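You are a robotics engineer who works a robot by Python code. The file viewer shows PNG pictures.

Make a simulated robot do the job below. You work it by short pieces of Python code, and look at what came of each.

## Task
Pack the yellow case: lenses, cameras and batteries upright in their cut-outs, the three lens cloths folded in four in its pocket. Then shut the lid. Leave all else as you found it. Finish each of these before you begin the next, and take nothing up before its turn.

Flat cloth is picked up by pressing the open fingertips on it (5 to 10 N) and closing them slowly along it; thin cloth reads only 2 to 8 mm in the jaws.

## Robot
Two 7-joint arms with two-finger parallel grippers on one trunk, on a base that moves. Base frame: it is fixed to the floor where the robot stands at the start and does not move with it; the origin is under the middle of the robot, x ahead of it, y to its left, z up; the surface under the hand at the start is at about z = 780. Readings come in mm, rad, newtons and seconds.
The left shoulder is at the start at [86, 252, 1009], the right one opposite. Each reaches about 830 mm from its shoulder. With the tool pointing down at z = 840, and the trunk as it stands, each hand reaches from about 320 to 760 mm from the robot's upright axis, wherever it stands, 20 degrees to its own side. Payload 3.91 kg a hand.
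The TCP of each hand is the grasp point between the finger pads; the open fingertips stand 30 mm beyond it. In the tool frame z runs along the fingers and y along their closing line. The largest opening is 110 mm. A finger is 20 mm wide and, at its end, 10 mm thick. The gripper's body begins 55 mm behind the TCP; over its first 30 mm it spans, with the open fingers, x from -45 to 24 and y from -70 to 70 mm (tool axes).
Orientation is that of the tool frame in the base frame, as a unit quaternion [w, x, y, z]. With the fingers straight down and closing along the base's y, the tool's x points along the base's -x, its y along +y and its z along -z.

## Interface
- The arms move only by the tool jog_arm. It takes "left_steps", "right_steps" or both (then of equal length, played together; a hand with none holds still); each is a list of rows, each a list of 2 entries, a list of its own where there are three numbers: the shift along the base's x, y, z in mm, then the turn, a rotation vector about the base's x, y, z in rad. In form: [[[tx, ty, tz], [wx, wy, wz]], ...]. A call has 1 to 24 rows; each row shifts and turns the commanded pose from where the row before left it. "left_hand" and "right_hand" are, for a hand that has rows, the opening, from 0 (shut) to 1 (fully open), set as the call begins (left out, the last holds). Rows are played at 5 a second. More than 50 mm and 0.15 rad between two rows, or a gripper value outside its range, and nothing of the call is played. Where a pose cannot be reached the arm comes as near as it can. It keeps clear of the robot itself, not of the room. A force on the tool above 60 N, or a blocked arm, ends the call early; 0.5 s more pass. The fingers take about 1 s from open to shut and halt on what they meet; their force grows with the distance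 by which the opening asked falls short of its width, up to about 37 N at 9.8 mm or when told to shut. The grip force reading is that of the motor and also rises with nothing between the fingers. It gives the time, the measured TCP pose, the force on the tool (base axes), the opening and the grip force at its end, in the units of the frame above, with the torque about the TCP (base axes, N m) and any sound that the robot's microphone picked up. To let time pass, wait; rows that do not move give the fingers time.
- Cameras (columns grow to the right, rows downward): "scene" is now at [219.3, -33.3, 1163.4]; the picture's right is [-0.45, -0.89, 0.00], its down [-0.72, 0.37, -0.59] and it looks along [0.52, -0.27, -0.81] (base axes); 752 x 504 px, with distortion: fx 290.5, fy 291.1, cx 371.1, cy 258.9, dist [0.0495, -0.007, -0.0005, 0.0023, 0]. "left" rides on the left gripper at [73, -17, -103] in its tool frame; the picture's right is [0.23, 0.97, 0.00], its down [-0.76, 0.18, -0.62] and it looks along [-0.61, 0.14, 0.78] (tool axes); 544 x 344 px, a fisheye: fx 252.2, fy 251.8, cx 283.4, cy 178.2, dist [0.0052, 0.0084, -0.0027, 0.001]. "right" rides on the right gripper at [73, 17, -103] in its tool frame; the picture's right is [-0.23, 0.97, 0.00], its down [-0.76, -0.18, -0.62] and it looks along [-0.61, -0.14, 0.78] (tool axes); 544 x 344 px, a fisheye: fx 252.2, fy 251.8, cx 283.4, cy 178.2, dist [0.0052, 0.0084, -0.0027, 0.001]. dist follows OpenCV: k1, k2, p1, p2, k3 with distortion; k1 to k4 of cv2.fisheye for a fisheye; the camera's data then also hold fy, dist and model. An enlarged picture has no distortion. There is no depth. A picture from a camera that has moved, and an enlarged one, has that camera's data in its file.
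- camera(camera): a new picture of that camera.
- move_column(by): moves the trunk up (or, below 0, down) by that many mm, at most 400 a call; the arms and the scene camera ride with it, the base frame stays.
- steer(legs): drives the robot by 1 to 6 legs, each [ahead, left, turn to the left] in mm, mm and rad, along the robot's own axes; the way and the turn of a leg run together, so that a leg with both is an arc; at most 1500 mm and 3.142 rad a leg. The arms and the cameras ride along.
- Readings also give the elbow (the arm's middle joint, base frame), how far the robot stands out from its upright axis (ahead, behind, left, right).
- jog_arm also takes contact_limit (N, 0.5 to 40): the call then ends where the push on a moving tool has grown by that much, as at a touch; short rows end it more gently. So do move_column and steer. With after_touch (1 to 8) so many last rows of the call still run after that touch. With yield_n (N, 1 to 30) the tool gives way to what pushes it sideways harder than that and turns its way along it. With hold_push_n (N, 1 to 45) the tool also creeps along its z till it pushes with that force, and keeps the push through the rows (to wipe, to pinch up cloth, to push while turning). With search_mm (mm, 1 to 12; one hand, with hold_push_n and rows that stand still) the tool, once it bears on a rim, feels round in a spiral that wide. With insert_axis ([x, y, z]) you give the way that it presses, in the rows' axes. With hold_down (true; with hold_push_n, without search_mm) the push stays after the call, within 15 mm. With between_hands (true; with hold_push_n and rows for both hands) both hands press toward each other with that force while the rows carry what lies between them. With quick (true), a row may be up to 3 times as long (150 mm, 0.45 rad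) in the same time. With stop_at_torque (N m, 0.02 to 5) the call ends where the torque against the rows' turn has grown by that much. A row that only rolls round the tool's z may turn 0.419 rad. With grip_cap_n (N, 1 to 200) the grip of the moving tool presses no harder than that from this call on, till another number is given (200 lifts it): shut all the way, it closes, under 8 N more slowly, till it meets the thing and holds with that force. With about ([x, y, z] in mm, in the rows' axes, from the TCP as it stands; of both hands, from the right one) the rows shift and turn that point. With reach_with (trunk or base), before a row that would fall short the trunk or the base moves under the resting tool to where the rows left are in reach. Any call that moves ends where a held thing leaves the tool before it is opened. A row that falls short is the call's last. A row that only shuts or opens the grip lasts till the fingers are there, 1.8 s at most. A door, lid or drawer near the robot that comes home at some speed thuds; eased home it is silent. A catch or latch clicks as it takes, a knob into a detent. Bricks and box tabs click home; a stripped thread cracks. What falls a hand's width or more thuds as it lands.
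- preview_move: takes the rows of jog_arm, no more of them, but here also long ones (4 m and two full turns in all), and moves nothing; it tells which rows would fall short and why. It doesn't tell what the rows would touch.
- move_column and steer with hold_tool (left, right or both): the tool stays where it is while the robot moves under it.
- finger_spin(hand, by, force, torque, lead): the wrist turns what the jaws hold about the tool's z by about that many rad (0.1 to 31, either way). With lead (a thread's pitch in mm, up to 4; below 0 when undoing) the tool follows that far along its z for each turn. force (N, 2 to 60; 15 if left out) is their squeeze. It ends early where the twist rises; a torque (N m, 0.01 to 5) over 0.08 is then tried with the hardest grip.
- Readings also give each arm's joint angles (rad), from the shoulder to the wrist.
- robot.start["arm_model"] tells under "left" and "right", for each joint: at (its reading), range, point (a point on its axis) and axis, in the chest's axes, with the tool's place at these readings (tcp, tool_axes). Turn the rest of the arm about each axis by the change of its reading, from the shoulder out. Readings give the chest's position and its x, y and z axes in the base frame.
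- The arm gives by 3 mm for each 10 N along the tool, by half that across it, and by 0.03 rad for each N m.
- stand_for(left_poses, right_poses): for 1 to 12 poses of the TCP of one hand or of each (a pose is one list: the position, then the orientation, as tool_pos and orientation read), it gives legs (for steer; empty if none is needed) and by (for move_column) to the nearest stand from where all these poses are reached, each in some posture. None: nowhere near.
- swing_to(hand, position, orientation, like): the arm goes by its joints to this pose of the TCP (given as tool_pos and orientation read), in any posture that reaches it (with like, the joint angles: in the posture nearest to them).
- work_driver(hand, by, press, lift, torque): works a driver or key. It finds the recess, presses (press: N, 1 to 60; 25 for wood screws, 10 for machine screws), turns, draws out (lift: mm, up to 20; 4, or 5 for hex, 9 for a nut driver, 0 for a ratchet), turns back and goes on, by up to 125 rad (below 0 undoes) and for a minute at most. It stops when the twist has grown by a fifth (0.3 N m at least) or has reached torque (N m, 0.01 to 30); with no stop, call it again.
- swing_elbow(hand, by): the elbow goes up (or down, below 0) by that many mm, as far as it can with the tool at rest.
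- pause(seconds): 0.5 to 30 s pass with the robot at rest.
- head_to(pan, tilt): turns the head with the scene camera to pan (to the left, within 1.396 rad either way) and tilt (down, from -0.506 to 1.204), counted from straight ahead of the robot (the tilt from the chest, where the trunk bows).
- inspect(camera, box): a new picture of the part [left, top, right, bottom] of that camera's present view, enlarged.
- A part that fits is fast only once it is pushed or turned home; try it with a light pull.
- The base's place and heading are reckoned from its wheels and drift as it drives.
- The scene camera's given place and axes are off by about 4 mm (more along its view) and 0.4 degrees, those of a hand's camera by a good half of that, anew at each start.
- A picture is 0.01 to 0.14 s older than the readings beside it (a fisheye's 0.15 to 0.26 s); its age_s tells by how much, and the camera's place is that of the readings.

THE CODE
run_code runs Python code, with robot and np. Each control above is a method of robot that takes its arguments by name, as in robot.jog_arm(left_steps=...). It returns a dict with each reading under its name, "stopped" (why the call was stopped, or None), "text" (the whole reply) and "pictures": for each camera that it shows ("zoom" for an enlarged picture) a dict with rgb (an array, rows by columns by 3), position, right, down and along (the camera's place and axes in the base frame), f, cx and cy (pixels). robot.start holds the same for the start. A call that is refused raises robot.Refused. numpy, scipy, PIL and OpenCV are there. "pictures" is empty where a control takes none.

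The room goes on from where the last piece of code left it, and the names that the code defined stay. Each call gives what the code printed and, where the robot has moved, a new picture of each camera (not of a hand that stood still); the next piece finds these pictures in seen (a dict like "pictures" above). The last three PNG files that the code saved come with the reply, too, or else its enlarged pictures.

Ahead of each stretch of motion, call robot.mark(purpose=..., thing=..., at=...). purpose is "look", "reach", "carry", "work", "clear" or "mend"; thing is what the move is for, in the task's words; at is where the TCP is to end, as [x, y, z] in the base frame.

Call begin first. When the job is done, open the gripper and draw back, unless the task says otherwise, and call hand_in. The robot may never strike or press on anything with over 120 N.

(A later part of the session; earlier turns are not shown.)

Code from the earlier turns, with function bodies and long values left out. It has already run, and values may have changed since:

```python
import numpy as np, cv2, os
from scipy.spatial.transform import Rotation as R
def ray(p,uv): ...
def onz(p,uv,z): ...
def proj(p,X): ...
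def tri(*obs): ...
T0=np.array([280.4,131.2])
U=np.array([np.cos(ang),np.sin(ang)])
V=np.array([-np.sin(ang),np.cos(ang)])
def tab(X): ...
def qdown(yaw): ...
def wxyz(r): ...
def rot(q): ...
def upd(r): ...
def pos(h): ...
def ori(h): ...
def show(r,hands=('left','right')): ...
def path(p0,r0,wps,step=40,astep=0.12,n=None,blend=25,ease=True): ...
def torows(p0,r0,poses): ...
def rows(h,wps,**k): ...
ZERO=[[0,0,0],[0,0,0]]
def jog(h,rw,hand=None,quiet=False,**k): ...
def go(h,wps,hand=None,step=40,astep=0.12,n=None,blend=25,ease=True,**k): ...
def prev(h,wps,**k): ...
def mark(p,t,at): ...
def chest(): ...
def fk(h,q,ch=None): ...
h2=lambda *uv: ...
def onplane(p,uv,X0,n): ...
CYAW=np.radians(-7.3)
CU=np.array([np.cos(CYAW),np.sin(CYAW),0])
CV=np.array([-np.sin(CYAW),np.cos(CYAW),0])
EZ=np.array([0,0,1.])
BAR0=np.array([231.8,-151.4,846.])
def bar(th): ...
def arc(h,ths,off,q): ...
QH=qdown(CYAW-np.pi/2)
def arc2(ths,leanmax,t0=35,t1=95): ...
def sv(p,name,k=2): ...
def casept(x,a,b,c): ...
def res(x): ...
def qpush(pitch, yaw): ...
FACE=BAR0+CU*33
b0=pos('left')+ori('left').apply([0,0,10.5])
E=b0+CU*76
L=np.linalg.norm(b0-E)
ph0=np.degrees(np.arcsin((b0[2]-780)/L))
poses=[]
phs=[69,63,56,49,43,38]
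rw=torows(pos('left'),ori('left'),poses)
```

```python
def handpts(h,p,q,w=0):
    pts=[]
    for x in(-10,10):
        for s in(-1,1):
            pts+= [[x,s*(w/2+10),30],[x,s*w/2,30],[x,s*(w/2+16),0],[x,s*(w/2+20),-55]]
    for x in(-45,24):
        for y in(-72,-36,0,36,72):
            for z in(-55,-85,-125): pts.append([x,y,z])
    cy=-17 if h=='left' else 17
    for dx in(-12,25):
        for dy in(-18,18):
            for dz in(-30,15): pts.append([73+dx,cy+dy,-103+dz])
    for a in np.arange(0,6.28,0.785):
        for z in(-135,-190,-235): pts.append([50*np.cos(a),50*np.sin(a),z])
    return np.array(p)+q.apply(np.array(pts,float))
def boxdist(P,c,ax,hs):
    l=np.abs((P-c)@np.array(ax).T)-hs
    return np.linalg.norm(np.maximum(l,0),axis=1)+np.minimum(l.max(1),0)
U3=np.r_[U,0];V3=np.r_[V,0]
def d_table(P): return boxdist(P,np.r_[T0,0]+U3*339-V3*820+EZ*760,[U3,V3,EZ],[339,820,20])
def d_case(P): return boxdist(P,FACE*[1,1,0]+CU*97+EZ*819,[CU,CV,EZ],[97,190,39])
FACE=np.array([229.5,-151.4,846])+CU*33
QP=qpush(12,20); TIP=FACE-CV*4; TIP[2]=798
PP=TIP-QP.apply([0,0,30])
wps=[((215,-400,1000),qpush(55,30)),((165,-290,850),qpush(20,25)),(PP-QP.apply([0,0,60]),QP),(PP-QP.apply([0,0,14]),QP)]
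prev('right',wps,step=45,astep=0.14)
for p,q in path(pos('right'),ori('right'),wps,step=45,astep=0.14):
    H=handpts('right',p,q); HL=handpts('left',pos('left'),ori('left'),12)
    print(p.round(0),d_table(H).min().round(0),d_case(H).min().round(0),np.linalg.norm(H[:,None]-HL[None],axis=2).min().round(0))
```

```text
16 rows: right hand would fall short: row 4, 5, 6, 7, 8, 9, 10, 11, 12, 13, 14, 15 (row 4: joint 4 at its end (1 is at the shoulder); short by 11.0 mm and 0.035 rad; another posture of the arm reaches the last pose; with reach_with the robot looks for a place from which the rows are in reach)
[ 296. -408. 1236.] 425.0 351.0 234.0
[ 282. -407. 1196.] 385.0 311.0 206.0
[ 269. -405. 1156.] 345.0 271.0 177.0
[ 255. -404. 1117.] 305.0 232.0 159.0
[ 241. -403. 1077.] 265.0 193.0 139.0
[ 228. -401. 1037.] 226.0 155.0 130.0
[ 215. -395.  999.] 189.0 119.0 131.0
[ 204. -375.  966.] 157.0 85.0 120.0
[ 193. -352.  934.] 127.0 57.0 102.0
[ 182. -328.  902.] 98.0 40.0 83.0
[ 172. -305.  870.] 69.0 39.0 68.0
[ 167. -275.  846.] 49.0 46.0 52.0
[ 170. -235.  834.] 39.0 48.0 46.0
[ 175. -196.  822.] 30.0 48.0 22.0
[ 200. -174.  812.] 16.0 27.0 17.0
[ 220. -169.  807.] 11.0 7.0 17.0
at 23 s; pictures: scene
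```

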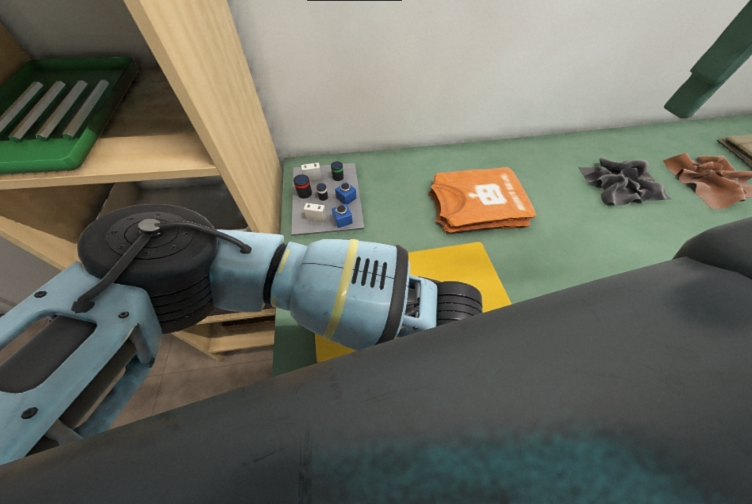

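```python
END=[(PP-QP.apply([0,0,60]),QP),(PP-QP.apply([0,0,14]),QP)]
for w in ([((240,-440,960),qpush(75,20)),((165,-330,840),qpush(30,25))],
          [((230,-450,930),qpush(80,20)),((160,-330,830),qpush(25,30))],
          [((220,-440,930),qpush(65,30)),((160,-300,830),qpush(20,30))]):
    prev('right',w+END,step=45,astep=0.14)
    print([ (int(d_table(H).min()),int(d_case(H).min())) for H in [handpts('right',p,q) for p,q in path(pos('right'),ori('right'),w+END,step=45,astep=0.14)]])
```

```text
18 rows: right hand would fall short: row 8, 9, 10, 11, 12, 13, 14, 15, 16, 17 (row 8: joint 4 at its end (1 is at the shoulder); short by 22.0 mm and 0.07 rad; another posture of the arm reaches the last pose; with reach_with the robot looks for a place from which the rows are in reach)
[(423, 349), (380, 307), (336, 265), (292, 225), (249, 186), (205, 150), (163, 118), (134, 91), (113, 65), (93, 40), (74, 25), (55, 28), (39, 39), (33, 43), (30, 46), (27, 47), (15, 27), (11, 7)]
20 rows: right hand would fall short: row 18 (row 18: the arm would meet the robot's body; short by 43.0 mm and 0.087 rad; another posture of the arm reaches the last pose; with reach_with the robot looks for a place from which the rows are in reach)
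[(424, 349), (380, 308), (337, 267), (293, 227), (250, 189), (206, 153), (163, 122), (124, 101), (104, 81), (90, 61), (76, 42), (64, 31), (51, 32), (40, 35), (31, 44), (29, 47), (28, 48), (27, 48), (15, 28), (11, 7)]
18 rows: right hand would fall short: row 6, 7, 9, 10, 11, 12, 13, 14, 15, 16, 17 (row 6: joint 4 at its end (1 is at the shoulder); short by 31.0 mm and 0.052 rad; another posture of the arm reaches the last pose; with reach_with the robot looks for a place from which the rows are in reach)
[(423, 349), (380, 307), (336, 266), (293, 225), (250, 186), (207, 150), (164, 118), (124, 92), (102, 65), (86, 39), (70, 26), (55, 28), (41, 41), (33, 49), (30, 50), (28, 49), (15, 28), (11, 7)]
at 23 s; pictures: scene
```

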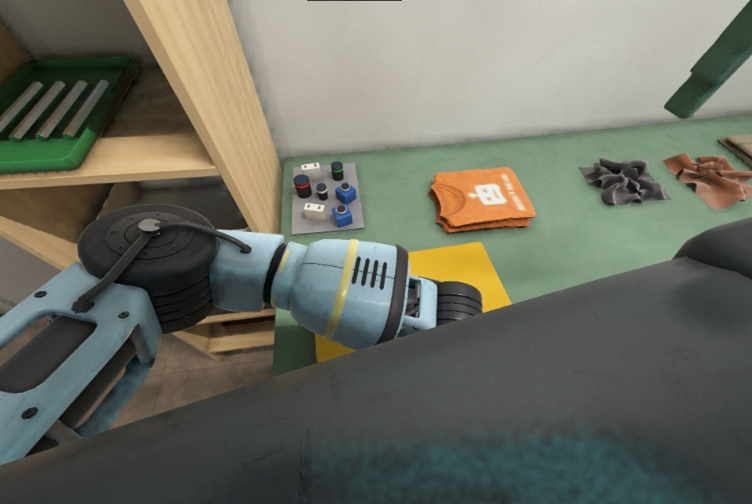

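```python
for yaw in(28,35):
  QP=qpush(13,yaw); PP=TIP-QP.apply([0,0,30])
  END=[(PP-QP.apply([0,0,55]),QP),(PP-QP.apply([0,0,16]),QP)]
  for w in ([((230,-460,920),qpush(80,20)),((160,-330,828),qpush(25,38))],):
    prev('right',w+END,step=45,astep=0.14)
    HL=handpts('left',pos('left'),ori('left'),12)
    print([ (int(d_table(H).min()),int(d_case(H).min()),int(np.linalg.norm(H[:,None]-HL[None],axis=2).min())) for H in [handpts('right',p,q) for p,q in path(pos('right'),ori('right'),w+END+[(PP,QP)],step=45,astep=0.14)]])
```

```text
20 rows: right hand would fall short: row 18 (row 18: the arm would meet the robot's body; short by 10.0 mm and 0.017 rad; another posture of the arm reaches the last pose; with reach_with the robot looks for a place from which the rows are in reach)
[(424, 350, 236), (382, 310, 213), (340, 270, 189), (297, 232, 174), (255, 195, 170), (213, 161, 176), (171, 132, 177), (129, 112, 179), (102, 96, 174), (89, 76, 161), (77, 56, 151), (66, 41, 141), (55, 33, 132), (44, 32, 120), (35, 37, 113), (29, 46, 106), (26, 45, 75), (24, 43, 56), (21, 38, 23), (13, 12, 13), (8, -6, 19)]
20 rows: every row is in reach
[(424, 350, 236), (383, 310, 213), (341, 271, 189), (299, 233, 174), (257, 197, 170), (215, 163, 175), (174, 134, 177), (132, 113, 179), (103, 98, 175), (90, 78, 162), (78, 58, 152), (67, 42, 142), (56, 33, 132), (46, 33, 122), (36, 36, 114), (29, 45, 109), (26, 44, 82), (23, 40, 59), (20, 34, 28), (13, 9, 15), (8, -7, 18)]
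at 23 s; pictures: scene
```

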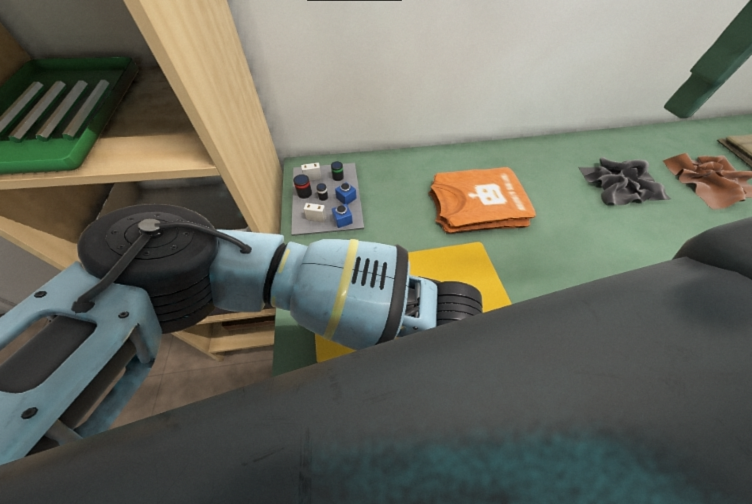

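```python
TIP=FACE+CV*0; TIP[2]=798; QP=qpush(13,35); PP=TIP-QP.apply([0,0,30])
w=[((230,-460,920),qpush(80,20)),((160,-330,828),qpush(25,38)),(PP-QP.apply([0,0,60]),QP),(PP-QP.apply([0,0,30]),QP)]
rw=rows('right',w,step=45,astep=0.14)
mark("reach","yellow case base",PP)
r=upd(robot.jog_arm(right_steps=rw,right_hand=0.0,left_steps=[ZERO]*len(rw),left_hand=17/110)); show(r)
```

```text
t 29.5 stopped: None
left [ 228.  -151.5  862.4] z [-0.003  0.    -1.   ] yaw -96.5 F [0.0, 0.2, 0.4] T [-0.03, 0.0, 0.0] w 17.5 g 0.0 q [1.653, -0.304, -1.916, 1.672, 1.325, -1.323, 0.358] elb [337.0, 125.9, 1134.9]
right [ 212.4 -182.7  811.7] z [ 0.862  0.455 -0.224] yaw 27.9 F [0.4, 0.0, 0.5] T [-0.1, 0.1, 0.0] w 0.0 g 28.9 q [-0.663, -0.113, 0.129, 2.143, 1.766, -0.658, -1.939] elb [-218.0, -218.0, 1001.0]
  > left joints allow a turn about the tool's z of: [0.524, -2.967]
  > right joints allow a turn about the tool's z of: [5.76, -0.175]
at 30 s; pictures: scene, right, left
```

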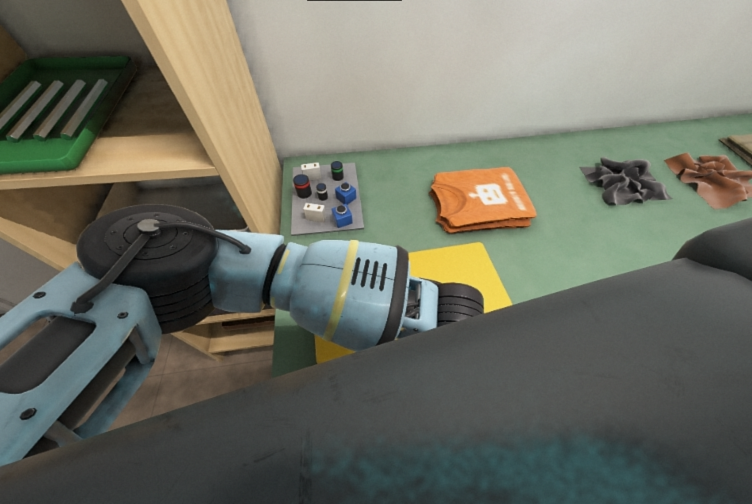

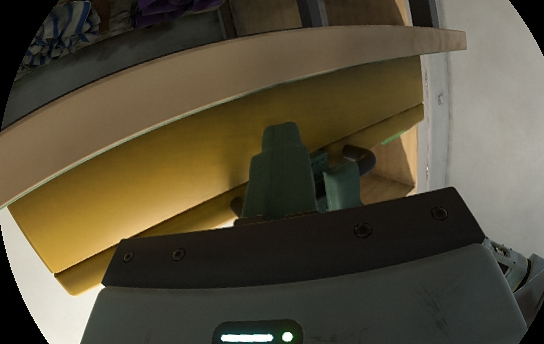

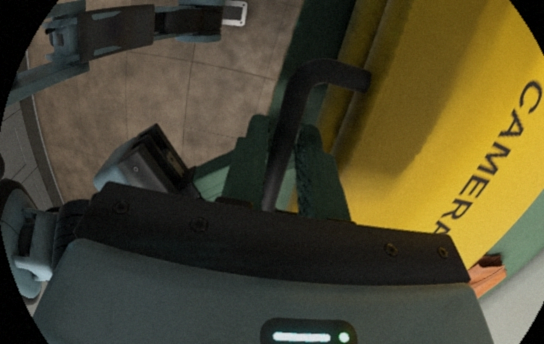

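```python
QH=qdown(np.radians(-96.7))
mark("reach","case lid handle",[228.5,-151.5,857])
r=go('left',[((228.5,-151.5,857),QH)],quiet=True)
r=jog('left',[ZERO],hand=0,grip_cap_n=200)
mark("work","yellow case base",PP)
r=go('right',[(PP+QP.apply([0,0,2]),QP)],step=8,ease=False,contact_limit=5)
show(r)
```

```text
t 31.0 stopped: None
left [ 231.8 -150.9  850.2] z [-0.001  0.004 -1.   ] yaw -96.9 F [-5.8, 1.8, 2.2] T [-0.02, -0.03, 0.25] w 11.5 g 37.2 q [1.634, -0.304, -1.937, 1.642, 1.314, -1.307, 0.332] elb [336.1, 125.9, 1127.8]
  > left joints allow a turn about the tool's z of: [0.524, -2.967]
t 31.9 stopped: stopped in row 2 (right hand): the force on the tool changed by as much as was asked (hand on the other arm); the commanded pose now lies on the row's line, as far along as the tool got
right [ 213.  -183.4  811.1] z [ 0.863  0.452 -0.224] yaw 27.7 F [0.0, -0.1, 0.5] T [-0.1, 0.08, -0.05] w 0.0 g 28.7 q [-0.661, -0.113, 0.129, 2.142, 1.766, -0.656, -1.934] elb [-216.8, -217.9, 1001.0]
  > right joints allow a turn about the tool's z of: [5.76, 0.0]
  > stopped in row 2 (right hand): the force on the tool changed by as much as was asked (hand on the other arm); the commanded pose now lies on the row's line, as far along as the tool got
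t 31.9 stopped: stopped in row 2 (right hand): the force on the tool changed by as much as was asked (hand on the other arm); the commanded pose now lies on the row's line, as far along as the tool got
left [ 232.3 -150.5  850.3] z [ 0.002  0.007 -1.   ] yaw -96.6 F [-0.2, 0.7, 0.9] T [-0.01, -0.05, 0.03] w 11.5 g 37.3 q [1.634, -0.305, -1.937, 1.642, 1.311, -1.311, 0.337] elb [335.1, 125.1, 1128.0]
right [ 213.  -183.4  811.1] z [ 0.863  0.452 -0.224] yaw 27.7 F [0.0, -0.1, 0.5] T [-0.1, 0.08, -0.05] w 0.0 g 28.7 q [-0.661, -0.113, 0.129, 2.142, 1.766, -0.656, -1.934] elb [-216.8, -217.9, 1001.0]
  > right joints allow a turn about the tool's z of: [5.76, 0.0]
  > stopped in row 2 (right hand): the force on the tool changed by as much as was asked (hand on the other arm); the commanded pose now lies on the row's line, as far along as the tool got
at 32 s; pictures: scene, left
```

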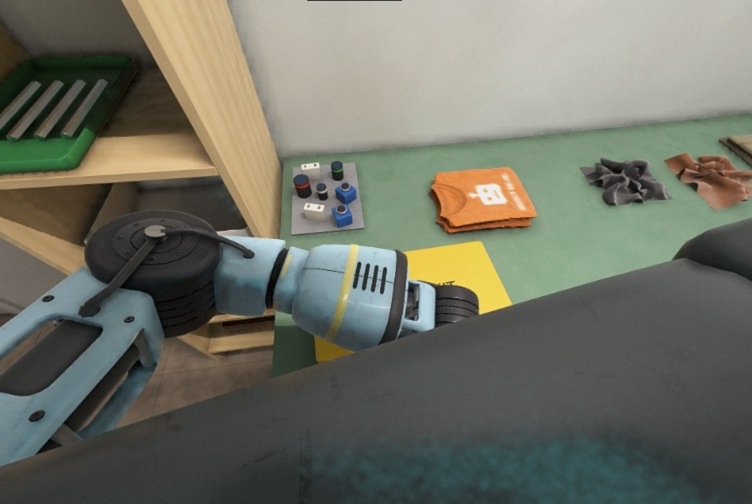

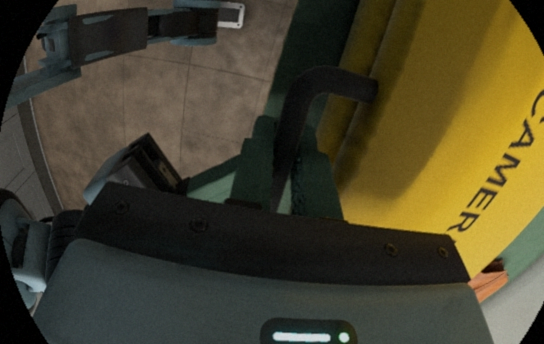

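```python
za=robot.inspect(camera='right',box=[200,90,400,230])['pictures']['zoom']
zb=robot.inspect(camera='left',box=[80,90,330,250])['pictures']['zoom']
sv(za,'a.png');sv(zb,'b.png')
print(r['text'])
```

```text
time_s: 31.9
left_tool_pos: [232.3, -150.5, 850.3]
left_orientation: [-0.002, 0.747, 0.665, 0.003]
left_wrist_force: [-0.2, 0.7, 0.9]
left_ft_torque: [-0.01, -0.05, 0.03]
left_gripper_width: 11.5
left_grasp_force: 37.3
left_joint angles: [1.634, -0.305, -1.937, 1.642, 1.311, -1.311, 0.337]
left_elbow: [335.1, 125.1, 1128.0]
right_tool_pos: [213.0, -183.4, 811.1]
right_orientation: [0.605, -0.188, 0.759, 0.148]
right_wrist_force: [0.0, -0.1, 0.5]
right_ft_torque: [-0.1, 0.08, -0.05]
right_gripper_width: 0.0
right_grasp_force: 28.7
right_joint angles: [-0.661, -0.113, 0.129, 2.142, 1.766, -0.656, -1.934]
right_elbow: [-216.8, -217.9, 1001.0]
right joints allow a turn about the tool's z of: [5.76, 0.0]
trunk travel left (down, up): [-468.0, 46.0]
robot x, y, heading: [3.0, -2.1, -0.001]
stands out: [400.0, 280.0, 320.0, 330.0]
chest position: [18.9, -0.0, 1219.2]
chest axes: [[0.9536, 0.0001, -0.301], [-0.0001, 1.0, 0.0], [0.301, 0.0, 0.9536]]
head pan, tilt: [-0.3, 1.0]
stopped in row 2 (right hand): the force on the tool changed by as much as was asked (hand on the other arm); the commanded pose now lies on the row's line, as far along as the tool got
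at 32 s; pictures: a.png, b.png
```

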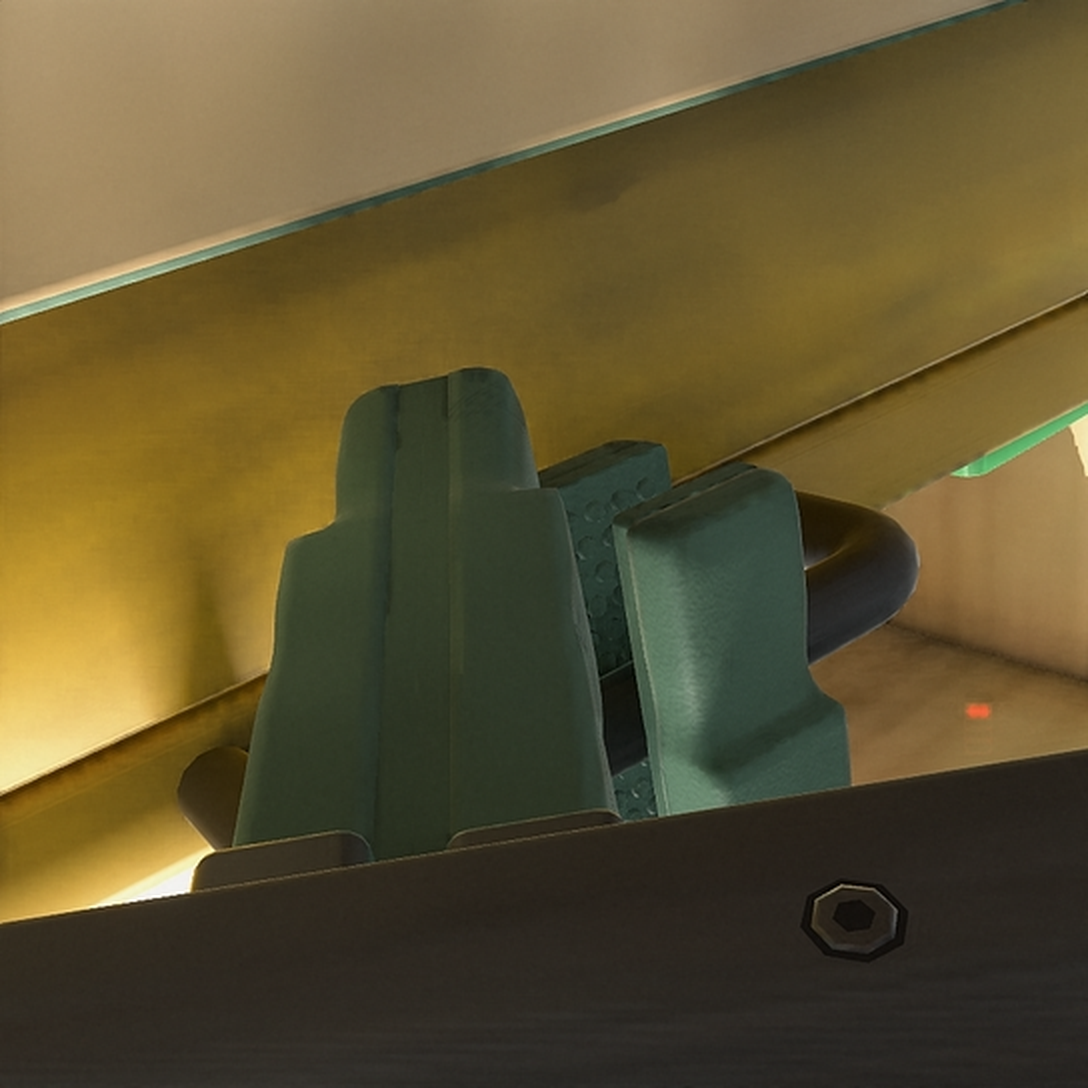

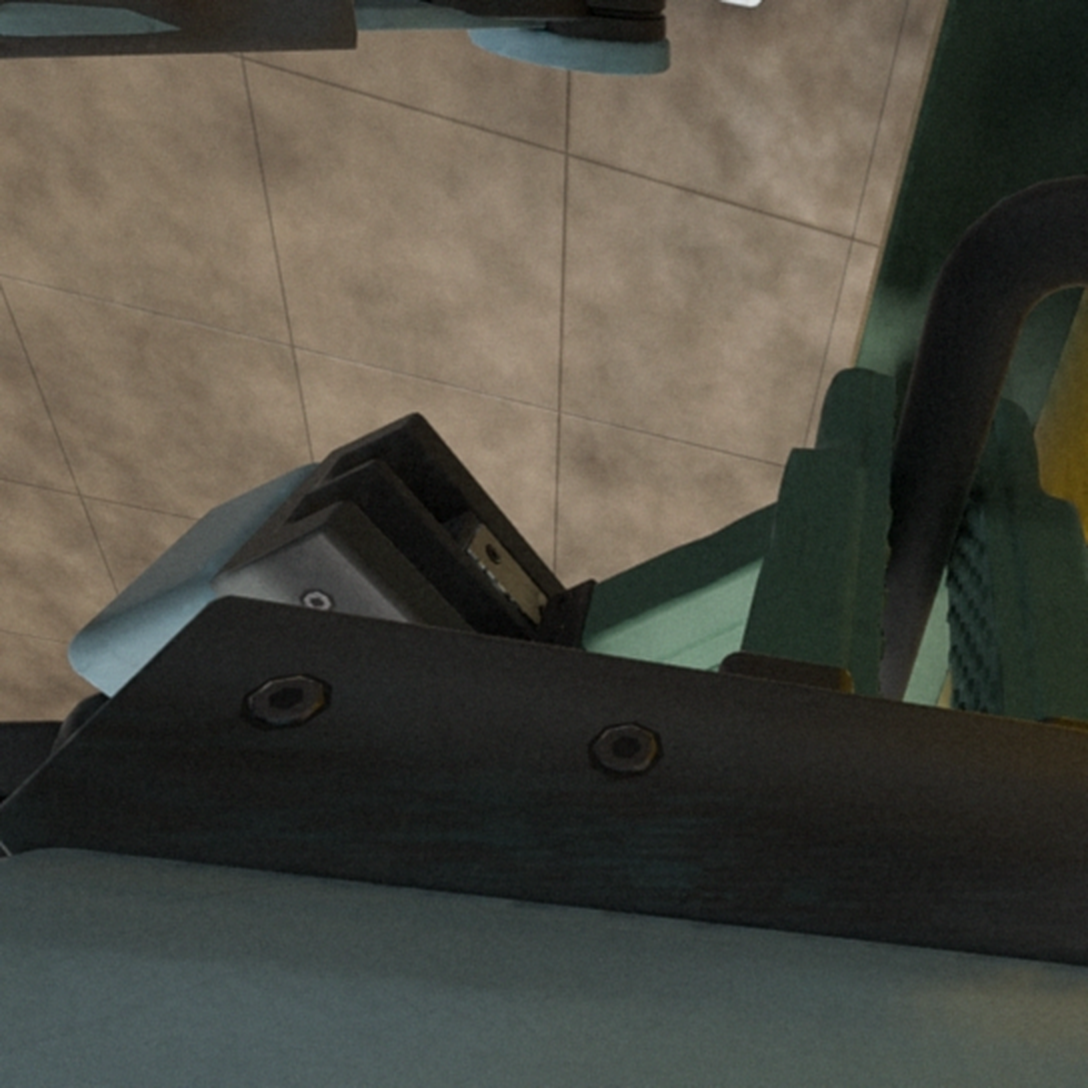

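```python
CMD={}
def sync(*hs):
    for h in hs or('left','right'): CMD[h]=(pos(h),ori(h))
sync()
def rows(h,wps,**k): return torows(*CMD[h],path(*CMD[h],wps,**k))
def adv(h,rw):
    p,q=CMD[h]
    for t,w in rw: p=p+np.array(t); q=R.from_rotvec(w)*q
    CMD[h]=(p,q)
def jog(h,rw,hand=None,quiet=False,**k):
    for i in range(0,len(rw),24):
        a={h+'_steps':rw[i:i+24]}
        if hand is not None and i==0: a[h+'_hand']=float(hand)
        r=upd(robot.jog_arm(**a,**k))
        if r['stopped'] or 'short' in r['text'] or any(x in k for x in('hold_push_n','yield_n','reach_with')): sync(h)
        else: adv(h,rw[i:i+24])
        if r['stopped']: break
    if not quiet: show(r,(h,))
    return r
TIP=FACE-CV*8; TIP[2]=795; PP=TIP-QP.apply([0,0,30])
mark("mend","case lid handle",[231.5,-151,858])
r=go('left',[((231.5,-151,858),QH)],hand=17/110,n=3,quiet=True)
r=jog('left',[ZERO],hand=0)
mark("work","yellow case base",PP)
r=go('right',[(PP-QP.apply([0,0,24]),QP),(PP+QP.apply([0,0,4]),QP)],step=6,ease=False,blend=3,contact_limit=5)
show(r,('left',))
```

```text
t 33.4 stopped: None
left [ 232.2 -151.3  857.4] z [-0.    -0.003 -1.   ] yaw -96.6 F [0.4, 0.0, 0.3] T [-0.01, 0.02, 0.02] w 11.5 g 37.1 q [1.644, -0.298, -1.922, 1.658, 1.316, -1.316, 0.342] elb [337.1, 127.0, 1132.0]
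  > left joints allow a turn about the tool's z of: [0.873, -2.967]
t 34.8 stopped: stopped in row 5 (right hand): the force on the tool changed by as much as was asked; the commanded pose now lies on the row's line, as far along as the tool got
right [ 223.8 -183.5  804.2] z [ 0.863  0.452 -0.224] yaw 27.7 F [-0.7, 0.1, 0.5] T [-0.11, 0.08, -0.09] w 0.0 g 29.0 q [-0.621, -0.106, 0.126, 2.115, 1.751, -0.646, -1.918] elb [-208.9, -220.8, 990.1]
  > right joints allow a turn about the tool's z of: [5.76, -0.175]
  > stopped in row 5 (right hand): the force on the tool changed by as much as was asked; the commanded pose now lies on the row's line, as far along as the tool got
t 34.8 stopped: stopped in row 5 (right hand): the force on the tool changed by as much as was asked; the commanded pose now lies on the row's line, as far along as the tool got
left [ 232.4 -151.3  857.4] z [ 0.  0. -1.] yaw -96.6 F [0.5, 0.3, 0.1] T [-0.07, 0.03, 0.03] w 11.5 g 36.8 q [1.644, -0.298, -1.922, 1.658, 1.316, -1.316, 0.342] elb [337.1, 127.0, 1132.0]
  > right joints allow a turn about the tool's z of: [5.76, -0.175]
  > stopped in row 5 (right hand): the force on the tool changed by as much as was asked; the commanded pose now lies on the row's line, as far along as the tool got
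at 35 s; pictures: scene, right, left
```

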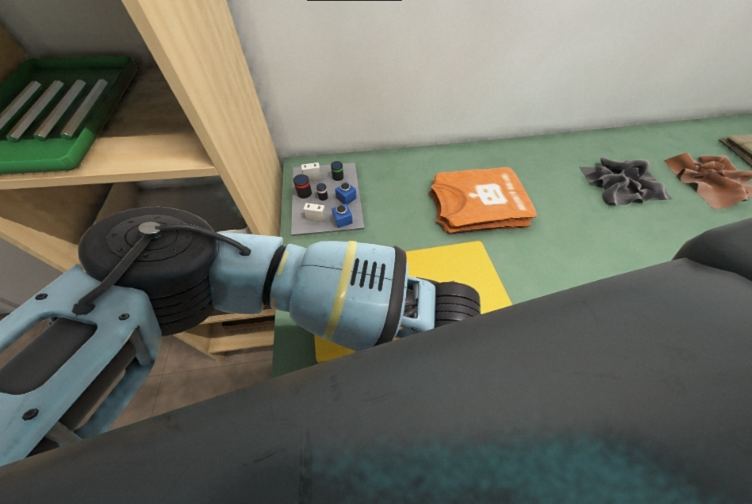

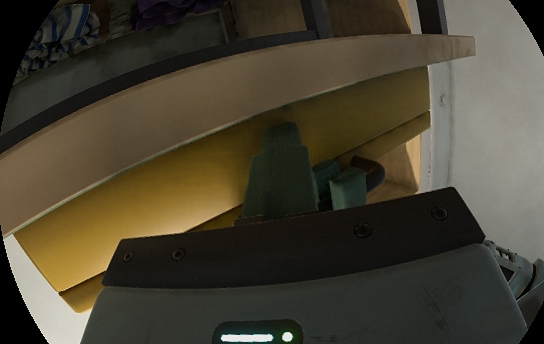

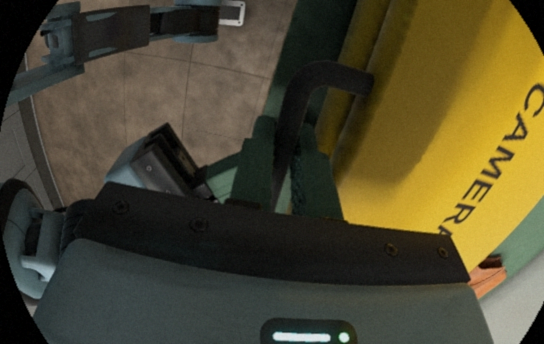

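```python
r=jog('right',[[list(CU*3),[0,0,0]]]*3,quiet=True); show(r)
```

```text
t 35.7 stopped: None
left [ 234.9 -152.1  857.6] z [ 0.005 -0.003 -1.   ] yaw -96.2 F [6.6, -1.6, 0.0] T [-0.31, -0.03, 0.15] w 11.5 g 37.2 q [1.644, -0.298, -1.92, 1.651, 1.314, -1.318, 0.344] elb [337.1, 127.0, 1132.0]
right [ 226.7 -184.3  804.3] z [ 0.859  0.461 -0.223] yaw 28.1 F [-14.6, 0.8, -0.3] T [-0.12, 0.04, 0.06] w 0.0 g 28.9 q [-0.611, -0.094, 0.124, 2.114, 1.74, -0.642, -1.89] elb [-207.0, -225.0, 988.1]
  > right joints allow a turn about the tool's z of: [5.76, -0.349]
at 36 s; pictures: scene, right
```

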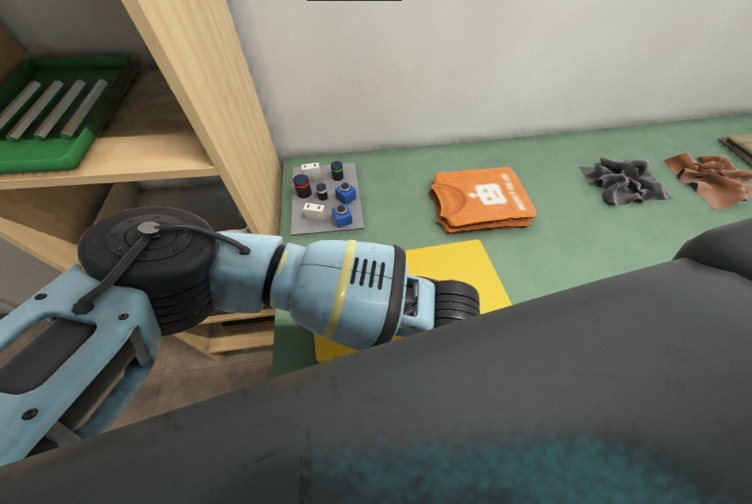

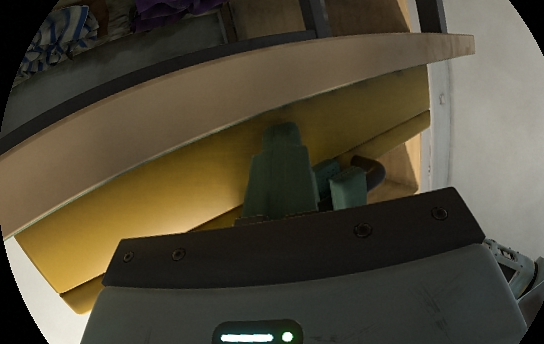

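```python
def jog2(lr,rr,lh=None,rh=None,quiet=False,**k):
    n=max(len(lr),len(rr)); lr=lr+[ZERO]*(n-len(lr)); rr=rr+[ZERO]*(n-len(rr))
    for i in range(0,n,24):
        a=dict(left_steps=lr[i:i+24],right_steps=rr[i:i+24])
        if i==0 and lh is not None: a['left_hand']=float(lh)
        if i==0 and rh is not None: a['right_hand']=float(rh)
        r=upd(robot.jog_arm(**a,**k))
        if r['stopped'] or 'short' in r['text'] or any(x in k for x in('hold_push_n','yield_n','reach_with')): sync()
        else: adv('left',lr[i:i+24]); adv('right',rr[i:i+24])
        if r['stopped']: break
    if not quiet: show(r)
    return r
def T(v,n=1): return [[[float(x)/n for x in v],[0,0,0]]]*n
mark("work","case lid",[240,-152,885])
r=jog2(T(-CU*6,2),T(CU*8,2))
r=jog('left',T(EZ*15+CU*1,6),quiet=True); show(r)
```

```text
t 36.3 stopped: None
left [ 237.4 -152.1  857.6] z [ 0.018 -0.005 -1.   ] yaw -95.7 F [24.3, -8.7, 0.4] T [0.11, -0.11, 0.23] w 11.5 g 36.8 q [1.646, -0.297, -1.922, 1.656, 1.3, -1.319, 0.358] elb [337.1, 128.1, 1132.0]
right [ 229.5 -184.7  804.5] z [ 0.854  0.47  -0.223] yaw 28.7 F [-29.2, 4.3, 1.8] T [-0.12, -0.05, 0.26] w 0.0 g 29.4 q [-0.6, -0.084, 0.122, 2.112, 1.731, -0.644, -1.873] elb [-205.0, -228.1, 985.1]
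  > left joints allow a turn about the tool's z of: [0.698, -2.967]
  > right joints allow a turn about the tool's z of: [5.76, -0.524]
t 37.7 stopped: None
left [ 240.1 -151.   870.7] z [ 0.017 -0.001 -1.   ] yaw -95.5 F [26.4, -5.4, -4.3] T [-0.01, -0.04, 0.29] w 11.5 g 37.4 q [1.665, -0.29, -1.894, 1.67, 1.321, -1.342, 0.358] elb [340.3, 129.0, 1139.1]
right [ 231.2 -183.6  804.1] z [ 0.853  0.471 -0.223] yaw 28.8 F [-25.3, 5.6, 1.6] T [-0.12, -0.06, 0.27] w 0.0 g 28.2 q [-0.595, -0.082, 0.12, 2.11, 1.728, -0.644, -1.871] elb [-204.0, -229.2, 984.0]
  > left joints allow a turn about the tool's z of: [0.873, -2.967]
at 38 s; pictures: scene, right, left
```

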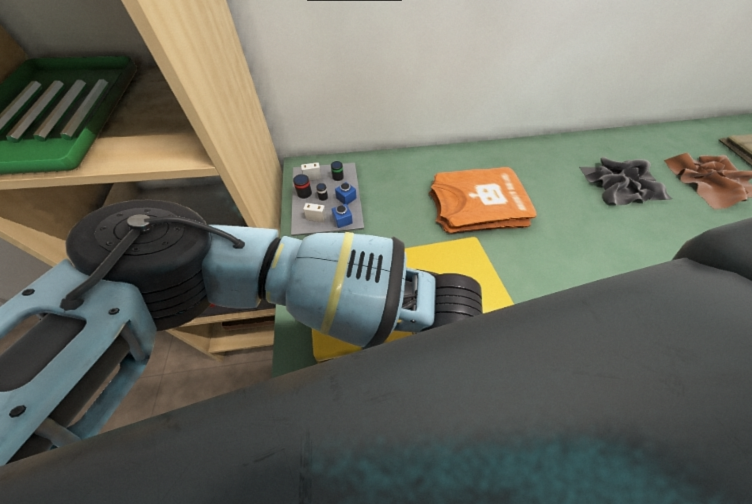

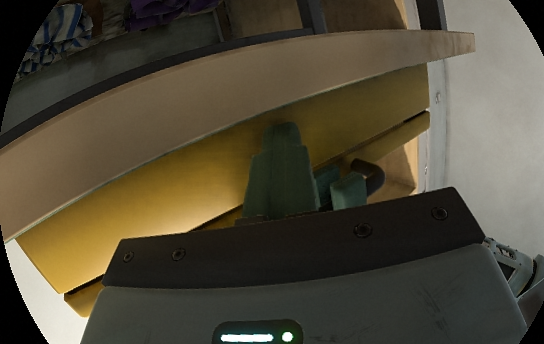

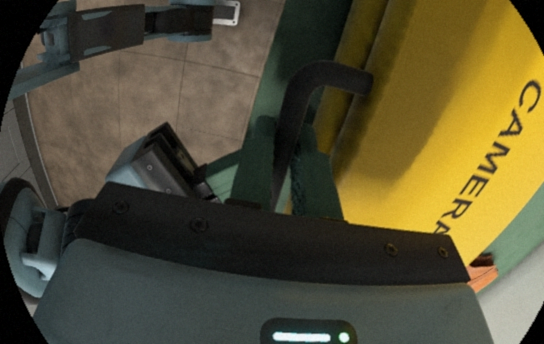

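```python
mark("work","case lid",[243,-152,905])
r=jog2(T(CU*6+EZ*12,2)+T(CU*9+EZ*22,2),T(-CU*10,2)+T(-QP.apply([0,0,36]),2))
za=robot.inspect(camera='right',box=[0,30,450,330])['pictures']['zoom']; sv(za,'a.png')
```

```text
t 38.8 stopped: None
left [ 242.5 -151.3  904.8] z [-0.007  0.005 -1.   ] yaw -96.2 F [0.2, 3.0, -2.4] T [0.14, 0.18, 0.22] w 11.5 g 36.9 q [1.712, -0.278, -1.819, 1.696, 1.395, -1.393, 0.33] elb [344.9, 132.9, 1155.0]
right [ 200.  -200.3  812.8] z [ 0.863  0.453 -0.222] yaw 27.6 F [0.2, 0.4, 0.5] T [-0.11, 0.09, -0.07] w 0.0 g 29.0 q [-0.691, -0.105, 0.182, 2.143, 1.833, -0.703, -1.958] elb [-224.0, -223.0, 1008.1]
  > left joints allow a turn about the tool's z of: [2.618, -2.967]
  > right joints allow a turn about the tool's z of: [5.76, -0.349]
at 39 s; pictures: scene, right, left, a.png
```

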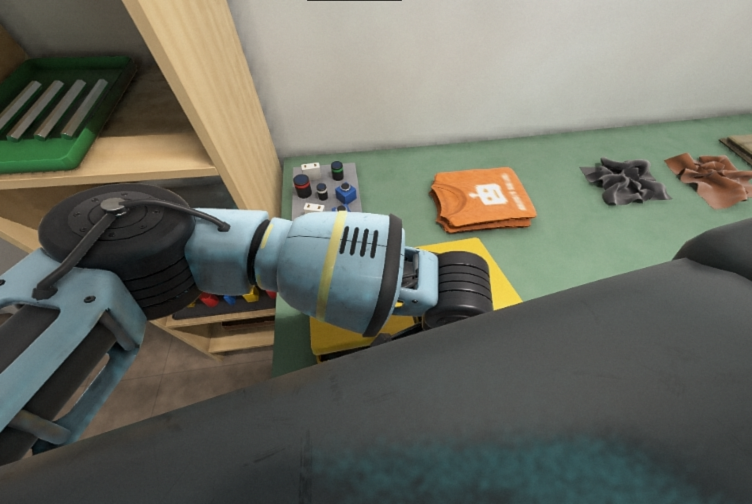

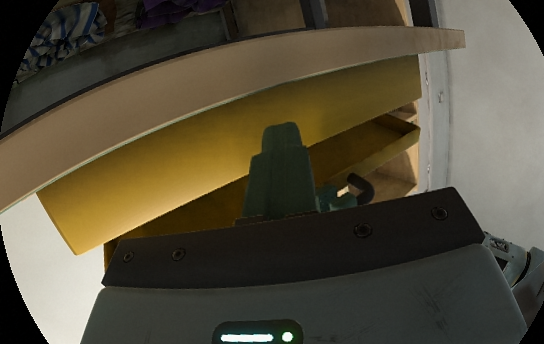

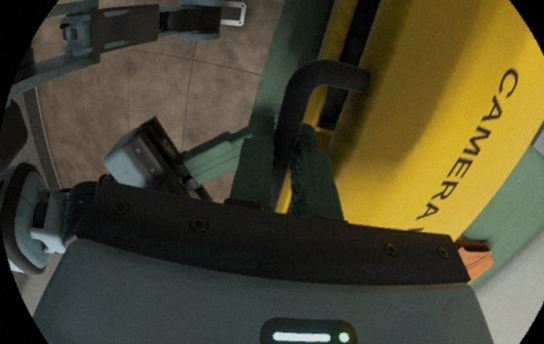

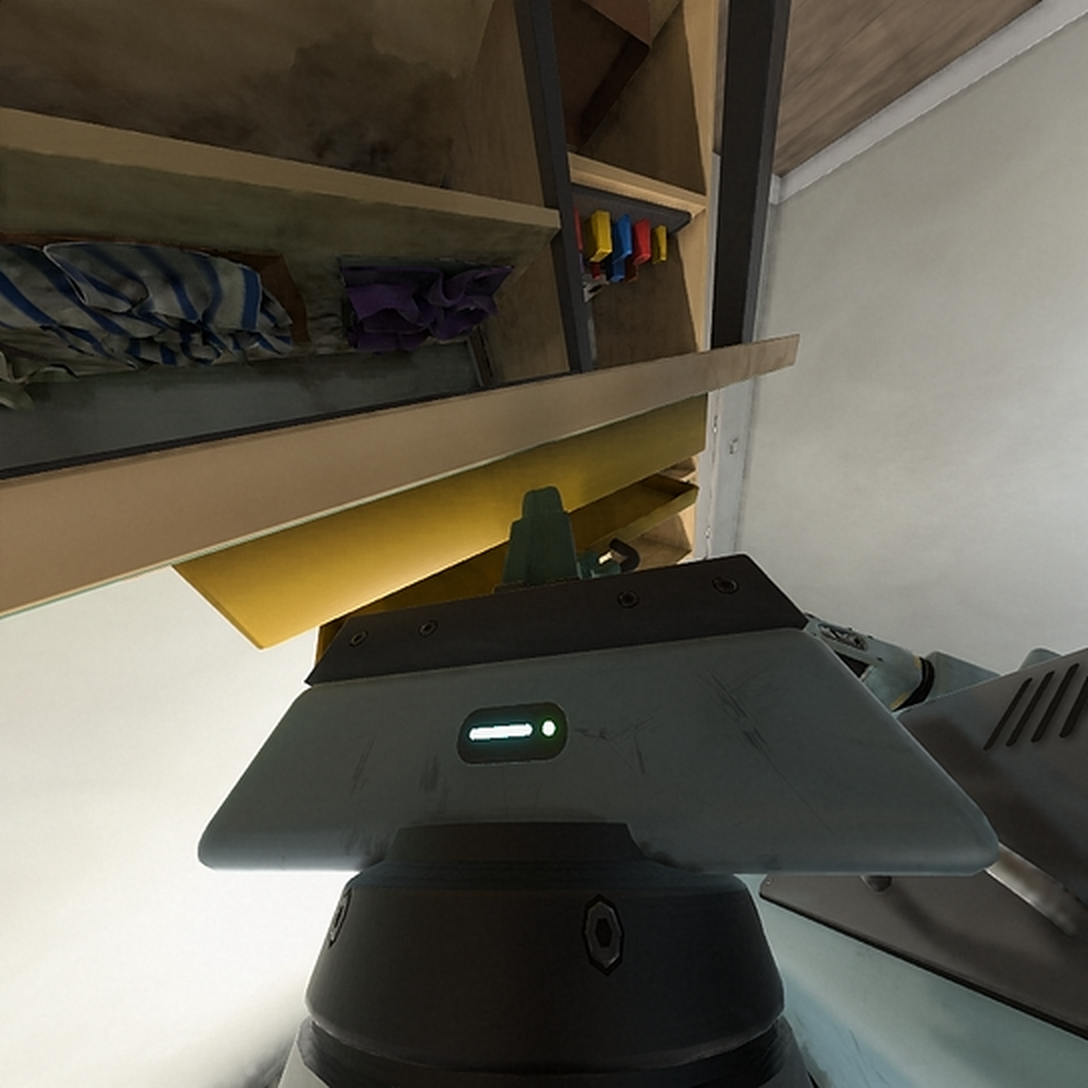

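```python
za=robot.inspect(camera='scene',box=[290,210,540,380])['pictures']['zoom']; sv(za,'a.png')
zb=robot.inspect(camera='left',box=[230,0,430,140])['pictures']['zoom']; sv(zb,'b.png')
```

```text
at 39 s; pictures: a.png, b.png
```

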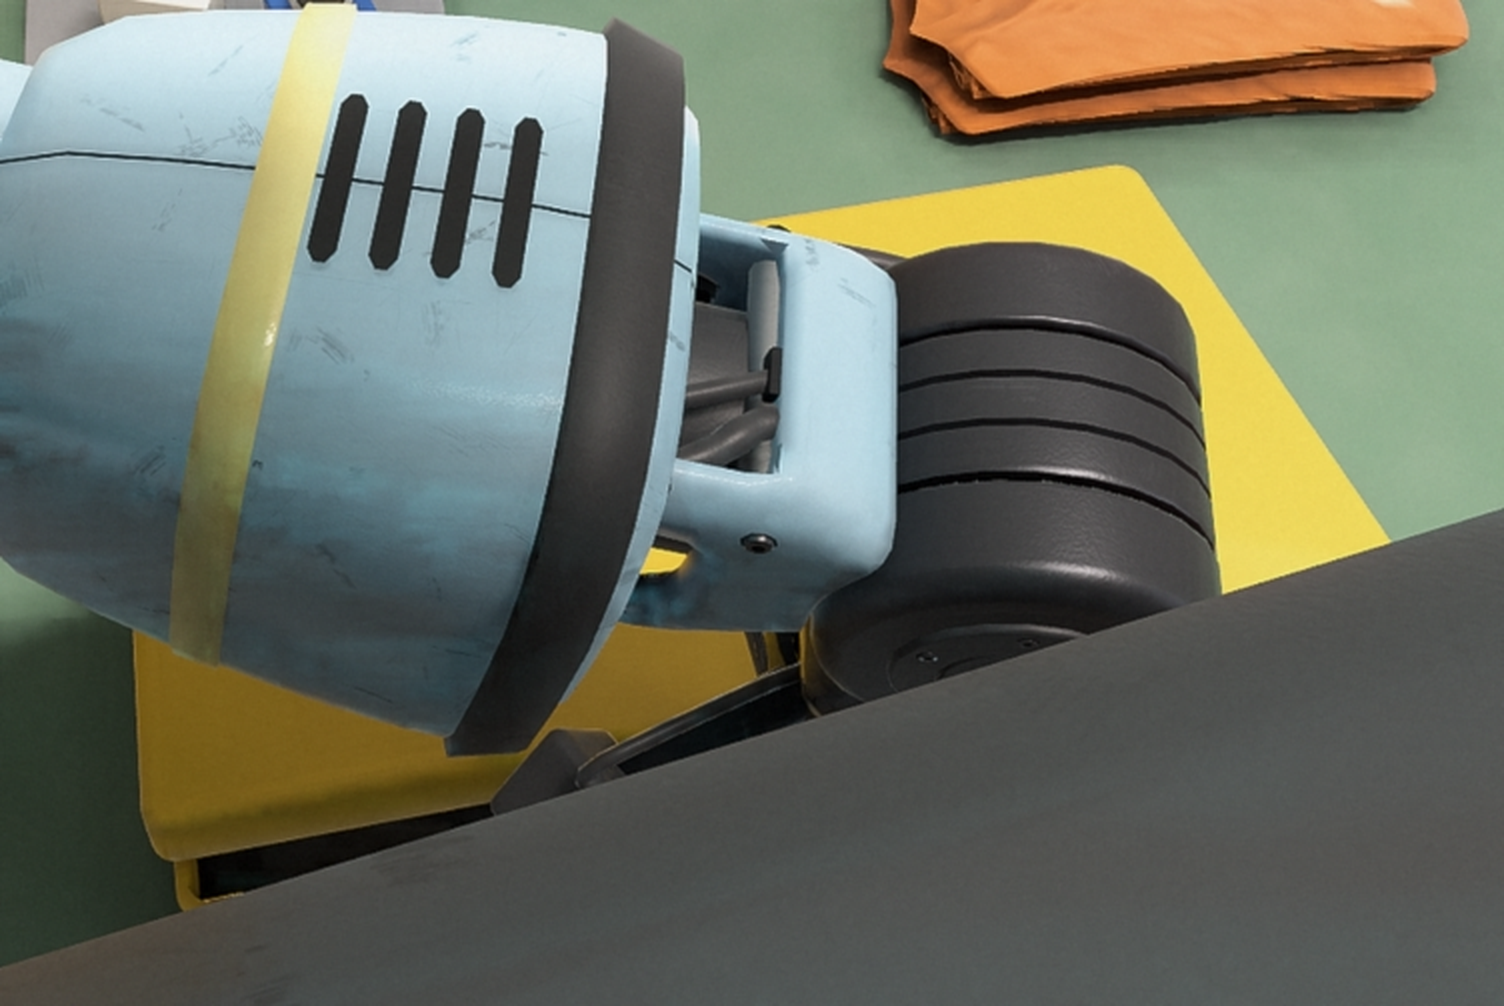

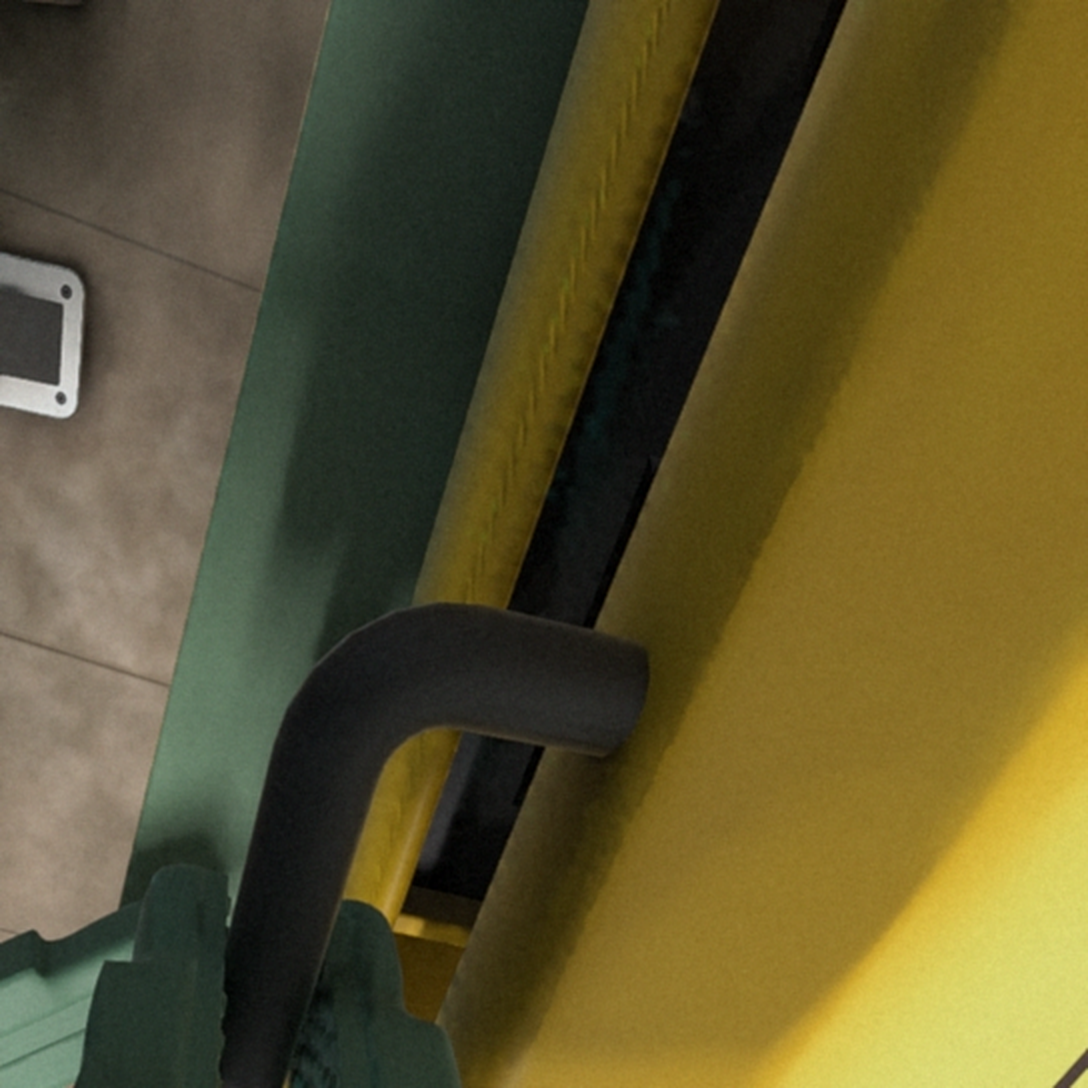

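```python
def lineyaw(P): d=P[0]-P[-1]; return np.degrees(np.arctan2(-d[0],d[1]))
P=onz(zb,h2((588,0),(345,890)),780); print(P,lineyaw(P))
P=onz(zb,h2((718,0),(393,922)),836); print(P,lineyaw(P))
P=onz(zb,h2((330,0),(122,895)),780); print('table',P,lineyaw(P))
P=onz(za,h2((755,221),(1110,165)),857); print(P,lineyaw(P))
print(onz(za,h2((180,910),(1130,163)),836),onz(za,h2((1130,163)),857))
```

```text
[[ 276.801  -33.243  780.   ]
 [ 264.897 -181.939  780.   ]] -4.577119375304931
[[ 280.959  -42.3    836.   ]
 [ 267.133 -161.455  836.   ]] -6.618728899156808
table [[ 237.789  -37.916  780.   ]
 [ 211.4   -189.865  780.   ]] -9.852376671342151
[[ 456.428 -218.258  857.   ]
 [ 440.995 -354.643  857.   ]] -6.456004609776348
[[ 284.232   33.994  836.   ]
 [ 451.873 -376.005  836.   ]] [[ 439.621 -362.242  857.   ]]
at 39 s; pictures: none, as the robot has not moved
```

```python
CYAW=np.radians(-6.1); CU=np.array([np.cos(CYAW),np.sin(CYAW),0]); CV=np.array([-np.sin(CYAW),np.cos(CYAW),0])
QH=qdown(CYAW-np.pi/2)
bnow=pos('left')-EZ*11.4
HINGE=bnow+CU*np.sqrt(225.4**2-(bnow[2]-836)**2); HINGE[2]=836
BAR0=HINGE-CU*225.2+EZ*10; FACE=BAR0+CU*33
print(HINGE,BAR0,bar(12.3),bnow)
def arc2(ths,leanmax,t0=35,t1=95,off=11.4):
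    out=[]
    for t in ths:
        l=np.radians(leanmax*np.clip((t-t0)/(t1-t0),0,1))
        Rl=R.from_rotvec(-CV*l)
        out.append((bar(t)+Rl.apply(EZ*off),Rl*QH))
    return out
wr=[((160,-330,830),qpush(25,38)),((215,-470,920),qpush(80,40)),((235,-470,1040),qpush(90,55))]
prev('right',wr,step=45,astep=0.14)
rr=rows('right',wr,step=45,astep=0.14)
ths=np.linspace(12.3,62,len(rr)+1)[1:]
lr=torows(*CMD['left'],arc2(ths,30))
print(robot.preview_move(left_steps=lr,right_steps=rr)['text'])
print([ (int(d_table(H).min()),int(d_case(H).min())) for H in [handpts('right',p,q) for p,q in path(*CMD['right'],wr,step=45,astep=0.14)]])
```

```text
[ 459.235 -174.462  836.   ] [ 235.31  -150.532  846.   ] [ 242.568 -151.307  893.745] [ 242.5 -151.3  893.4]
14 rows: every row is in reach
every row is in reach
[(17, 35), (21, 43), (27, 52), (33, 53), (41, 46), (52, 48), (63, 54), (74, 65), (86, 82), (99, 102), (122, 122), (164, 143), (208, 173), (230, 189)]
at 39 s; pictures: scene
```

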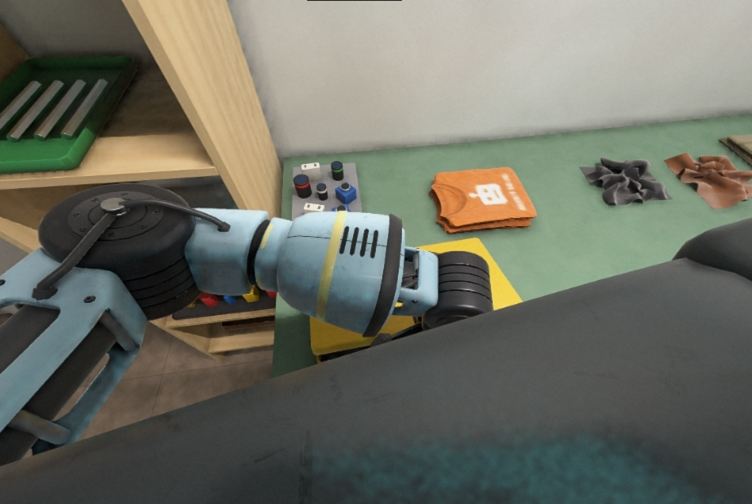

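```python
mark("work","case lid",bar(62)+EZ*11)
r=jog2(lr,rr,grip_cap_n=15)
```

```text
t 42.6 stopped: None
left [ 359.1 -164.7 1052.5] z [ 0.225 -0.031 -0.974] yaw -96.3 F [-3.9, 0.0, 4.6] T [-0.01, 0.08, 0.02] w 11.8 g 15.3 q [1.998, -0.229, -1.6, 1.562, 1.463, -1.534, 0.113] elb [353.1, 147.8, 1251.1]
right [ 234.3 -470.1 1040.1] z [-0.001  0.002 -1.   ] yaw 48.2 F [-0.2, 0.3, 0.0] T [-0.04, -0.02, -0.01] w 0.0 g 28.8 q [-0.775, 1.175, 1.271, 2.379, 1.559, -1.812, -0.401] elb [-48.1, -570.0, 1157.1]
  > left joints allow a turn about the tool's z of: [2.967, -2.967]
  > right joints allow a turn about the tool's z of: [3.316, -2.443]
at 43 s; pictures: scene, right, left
```

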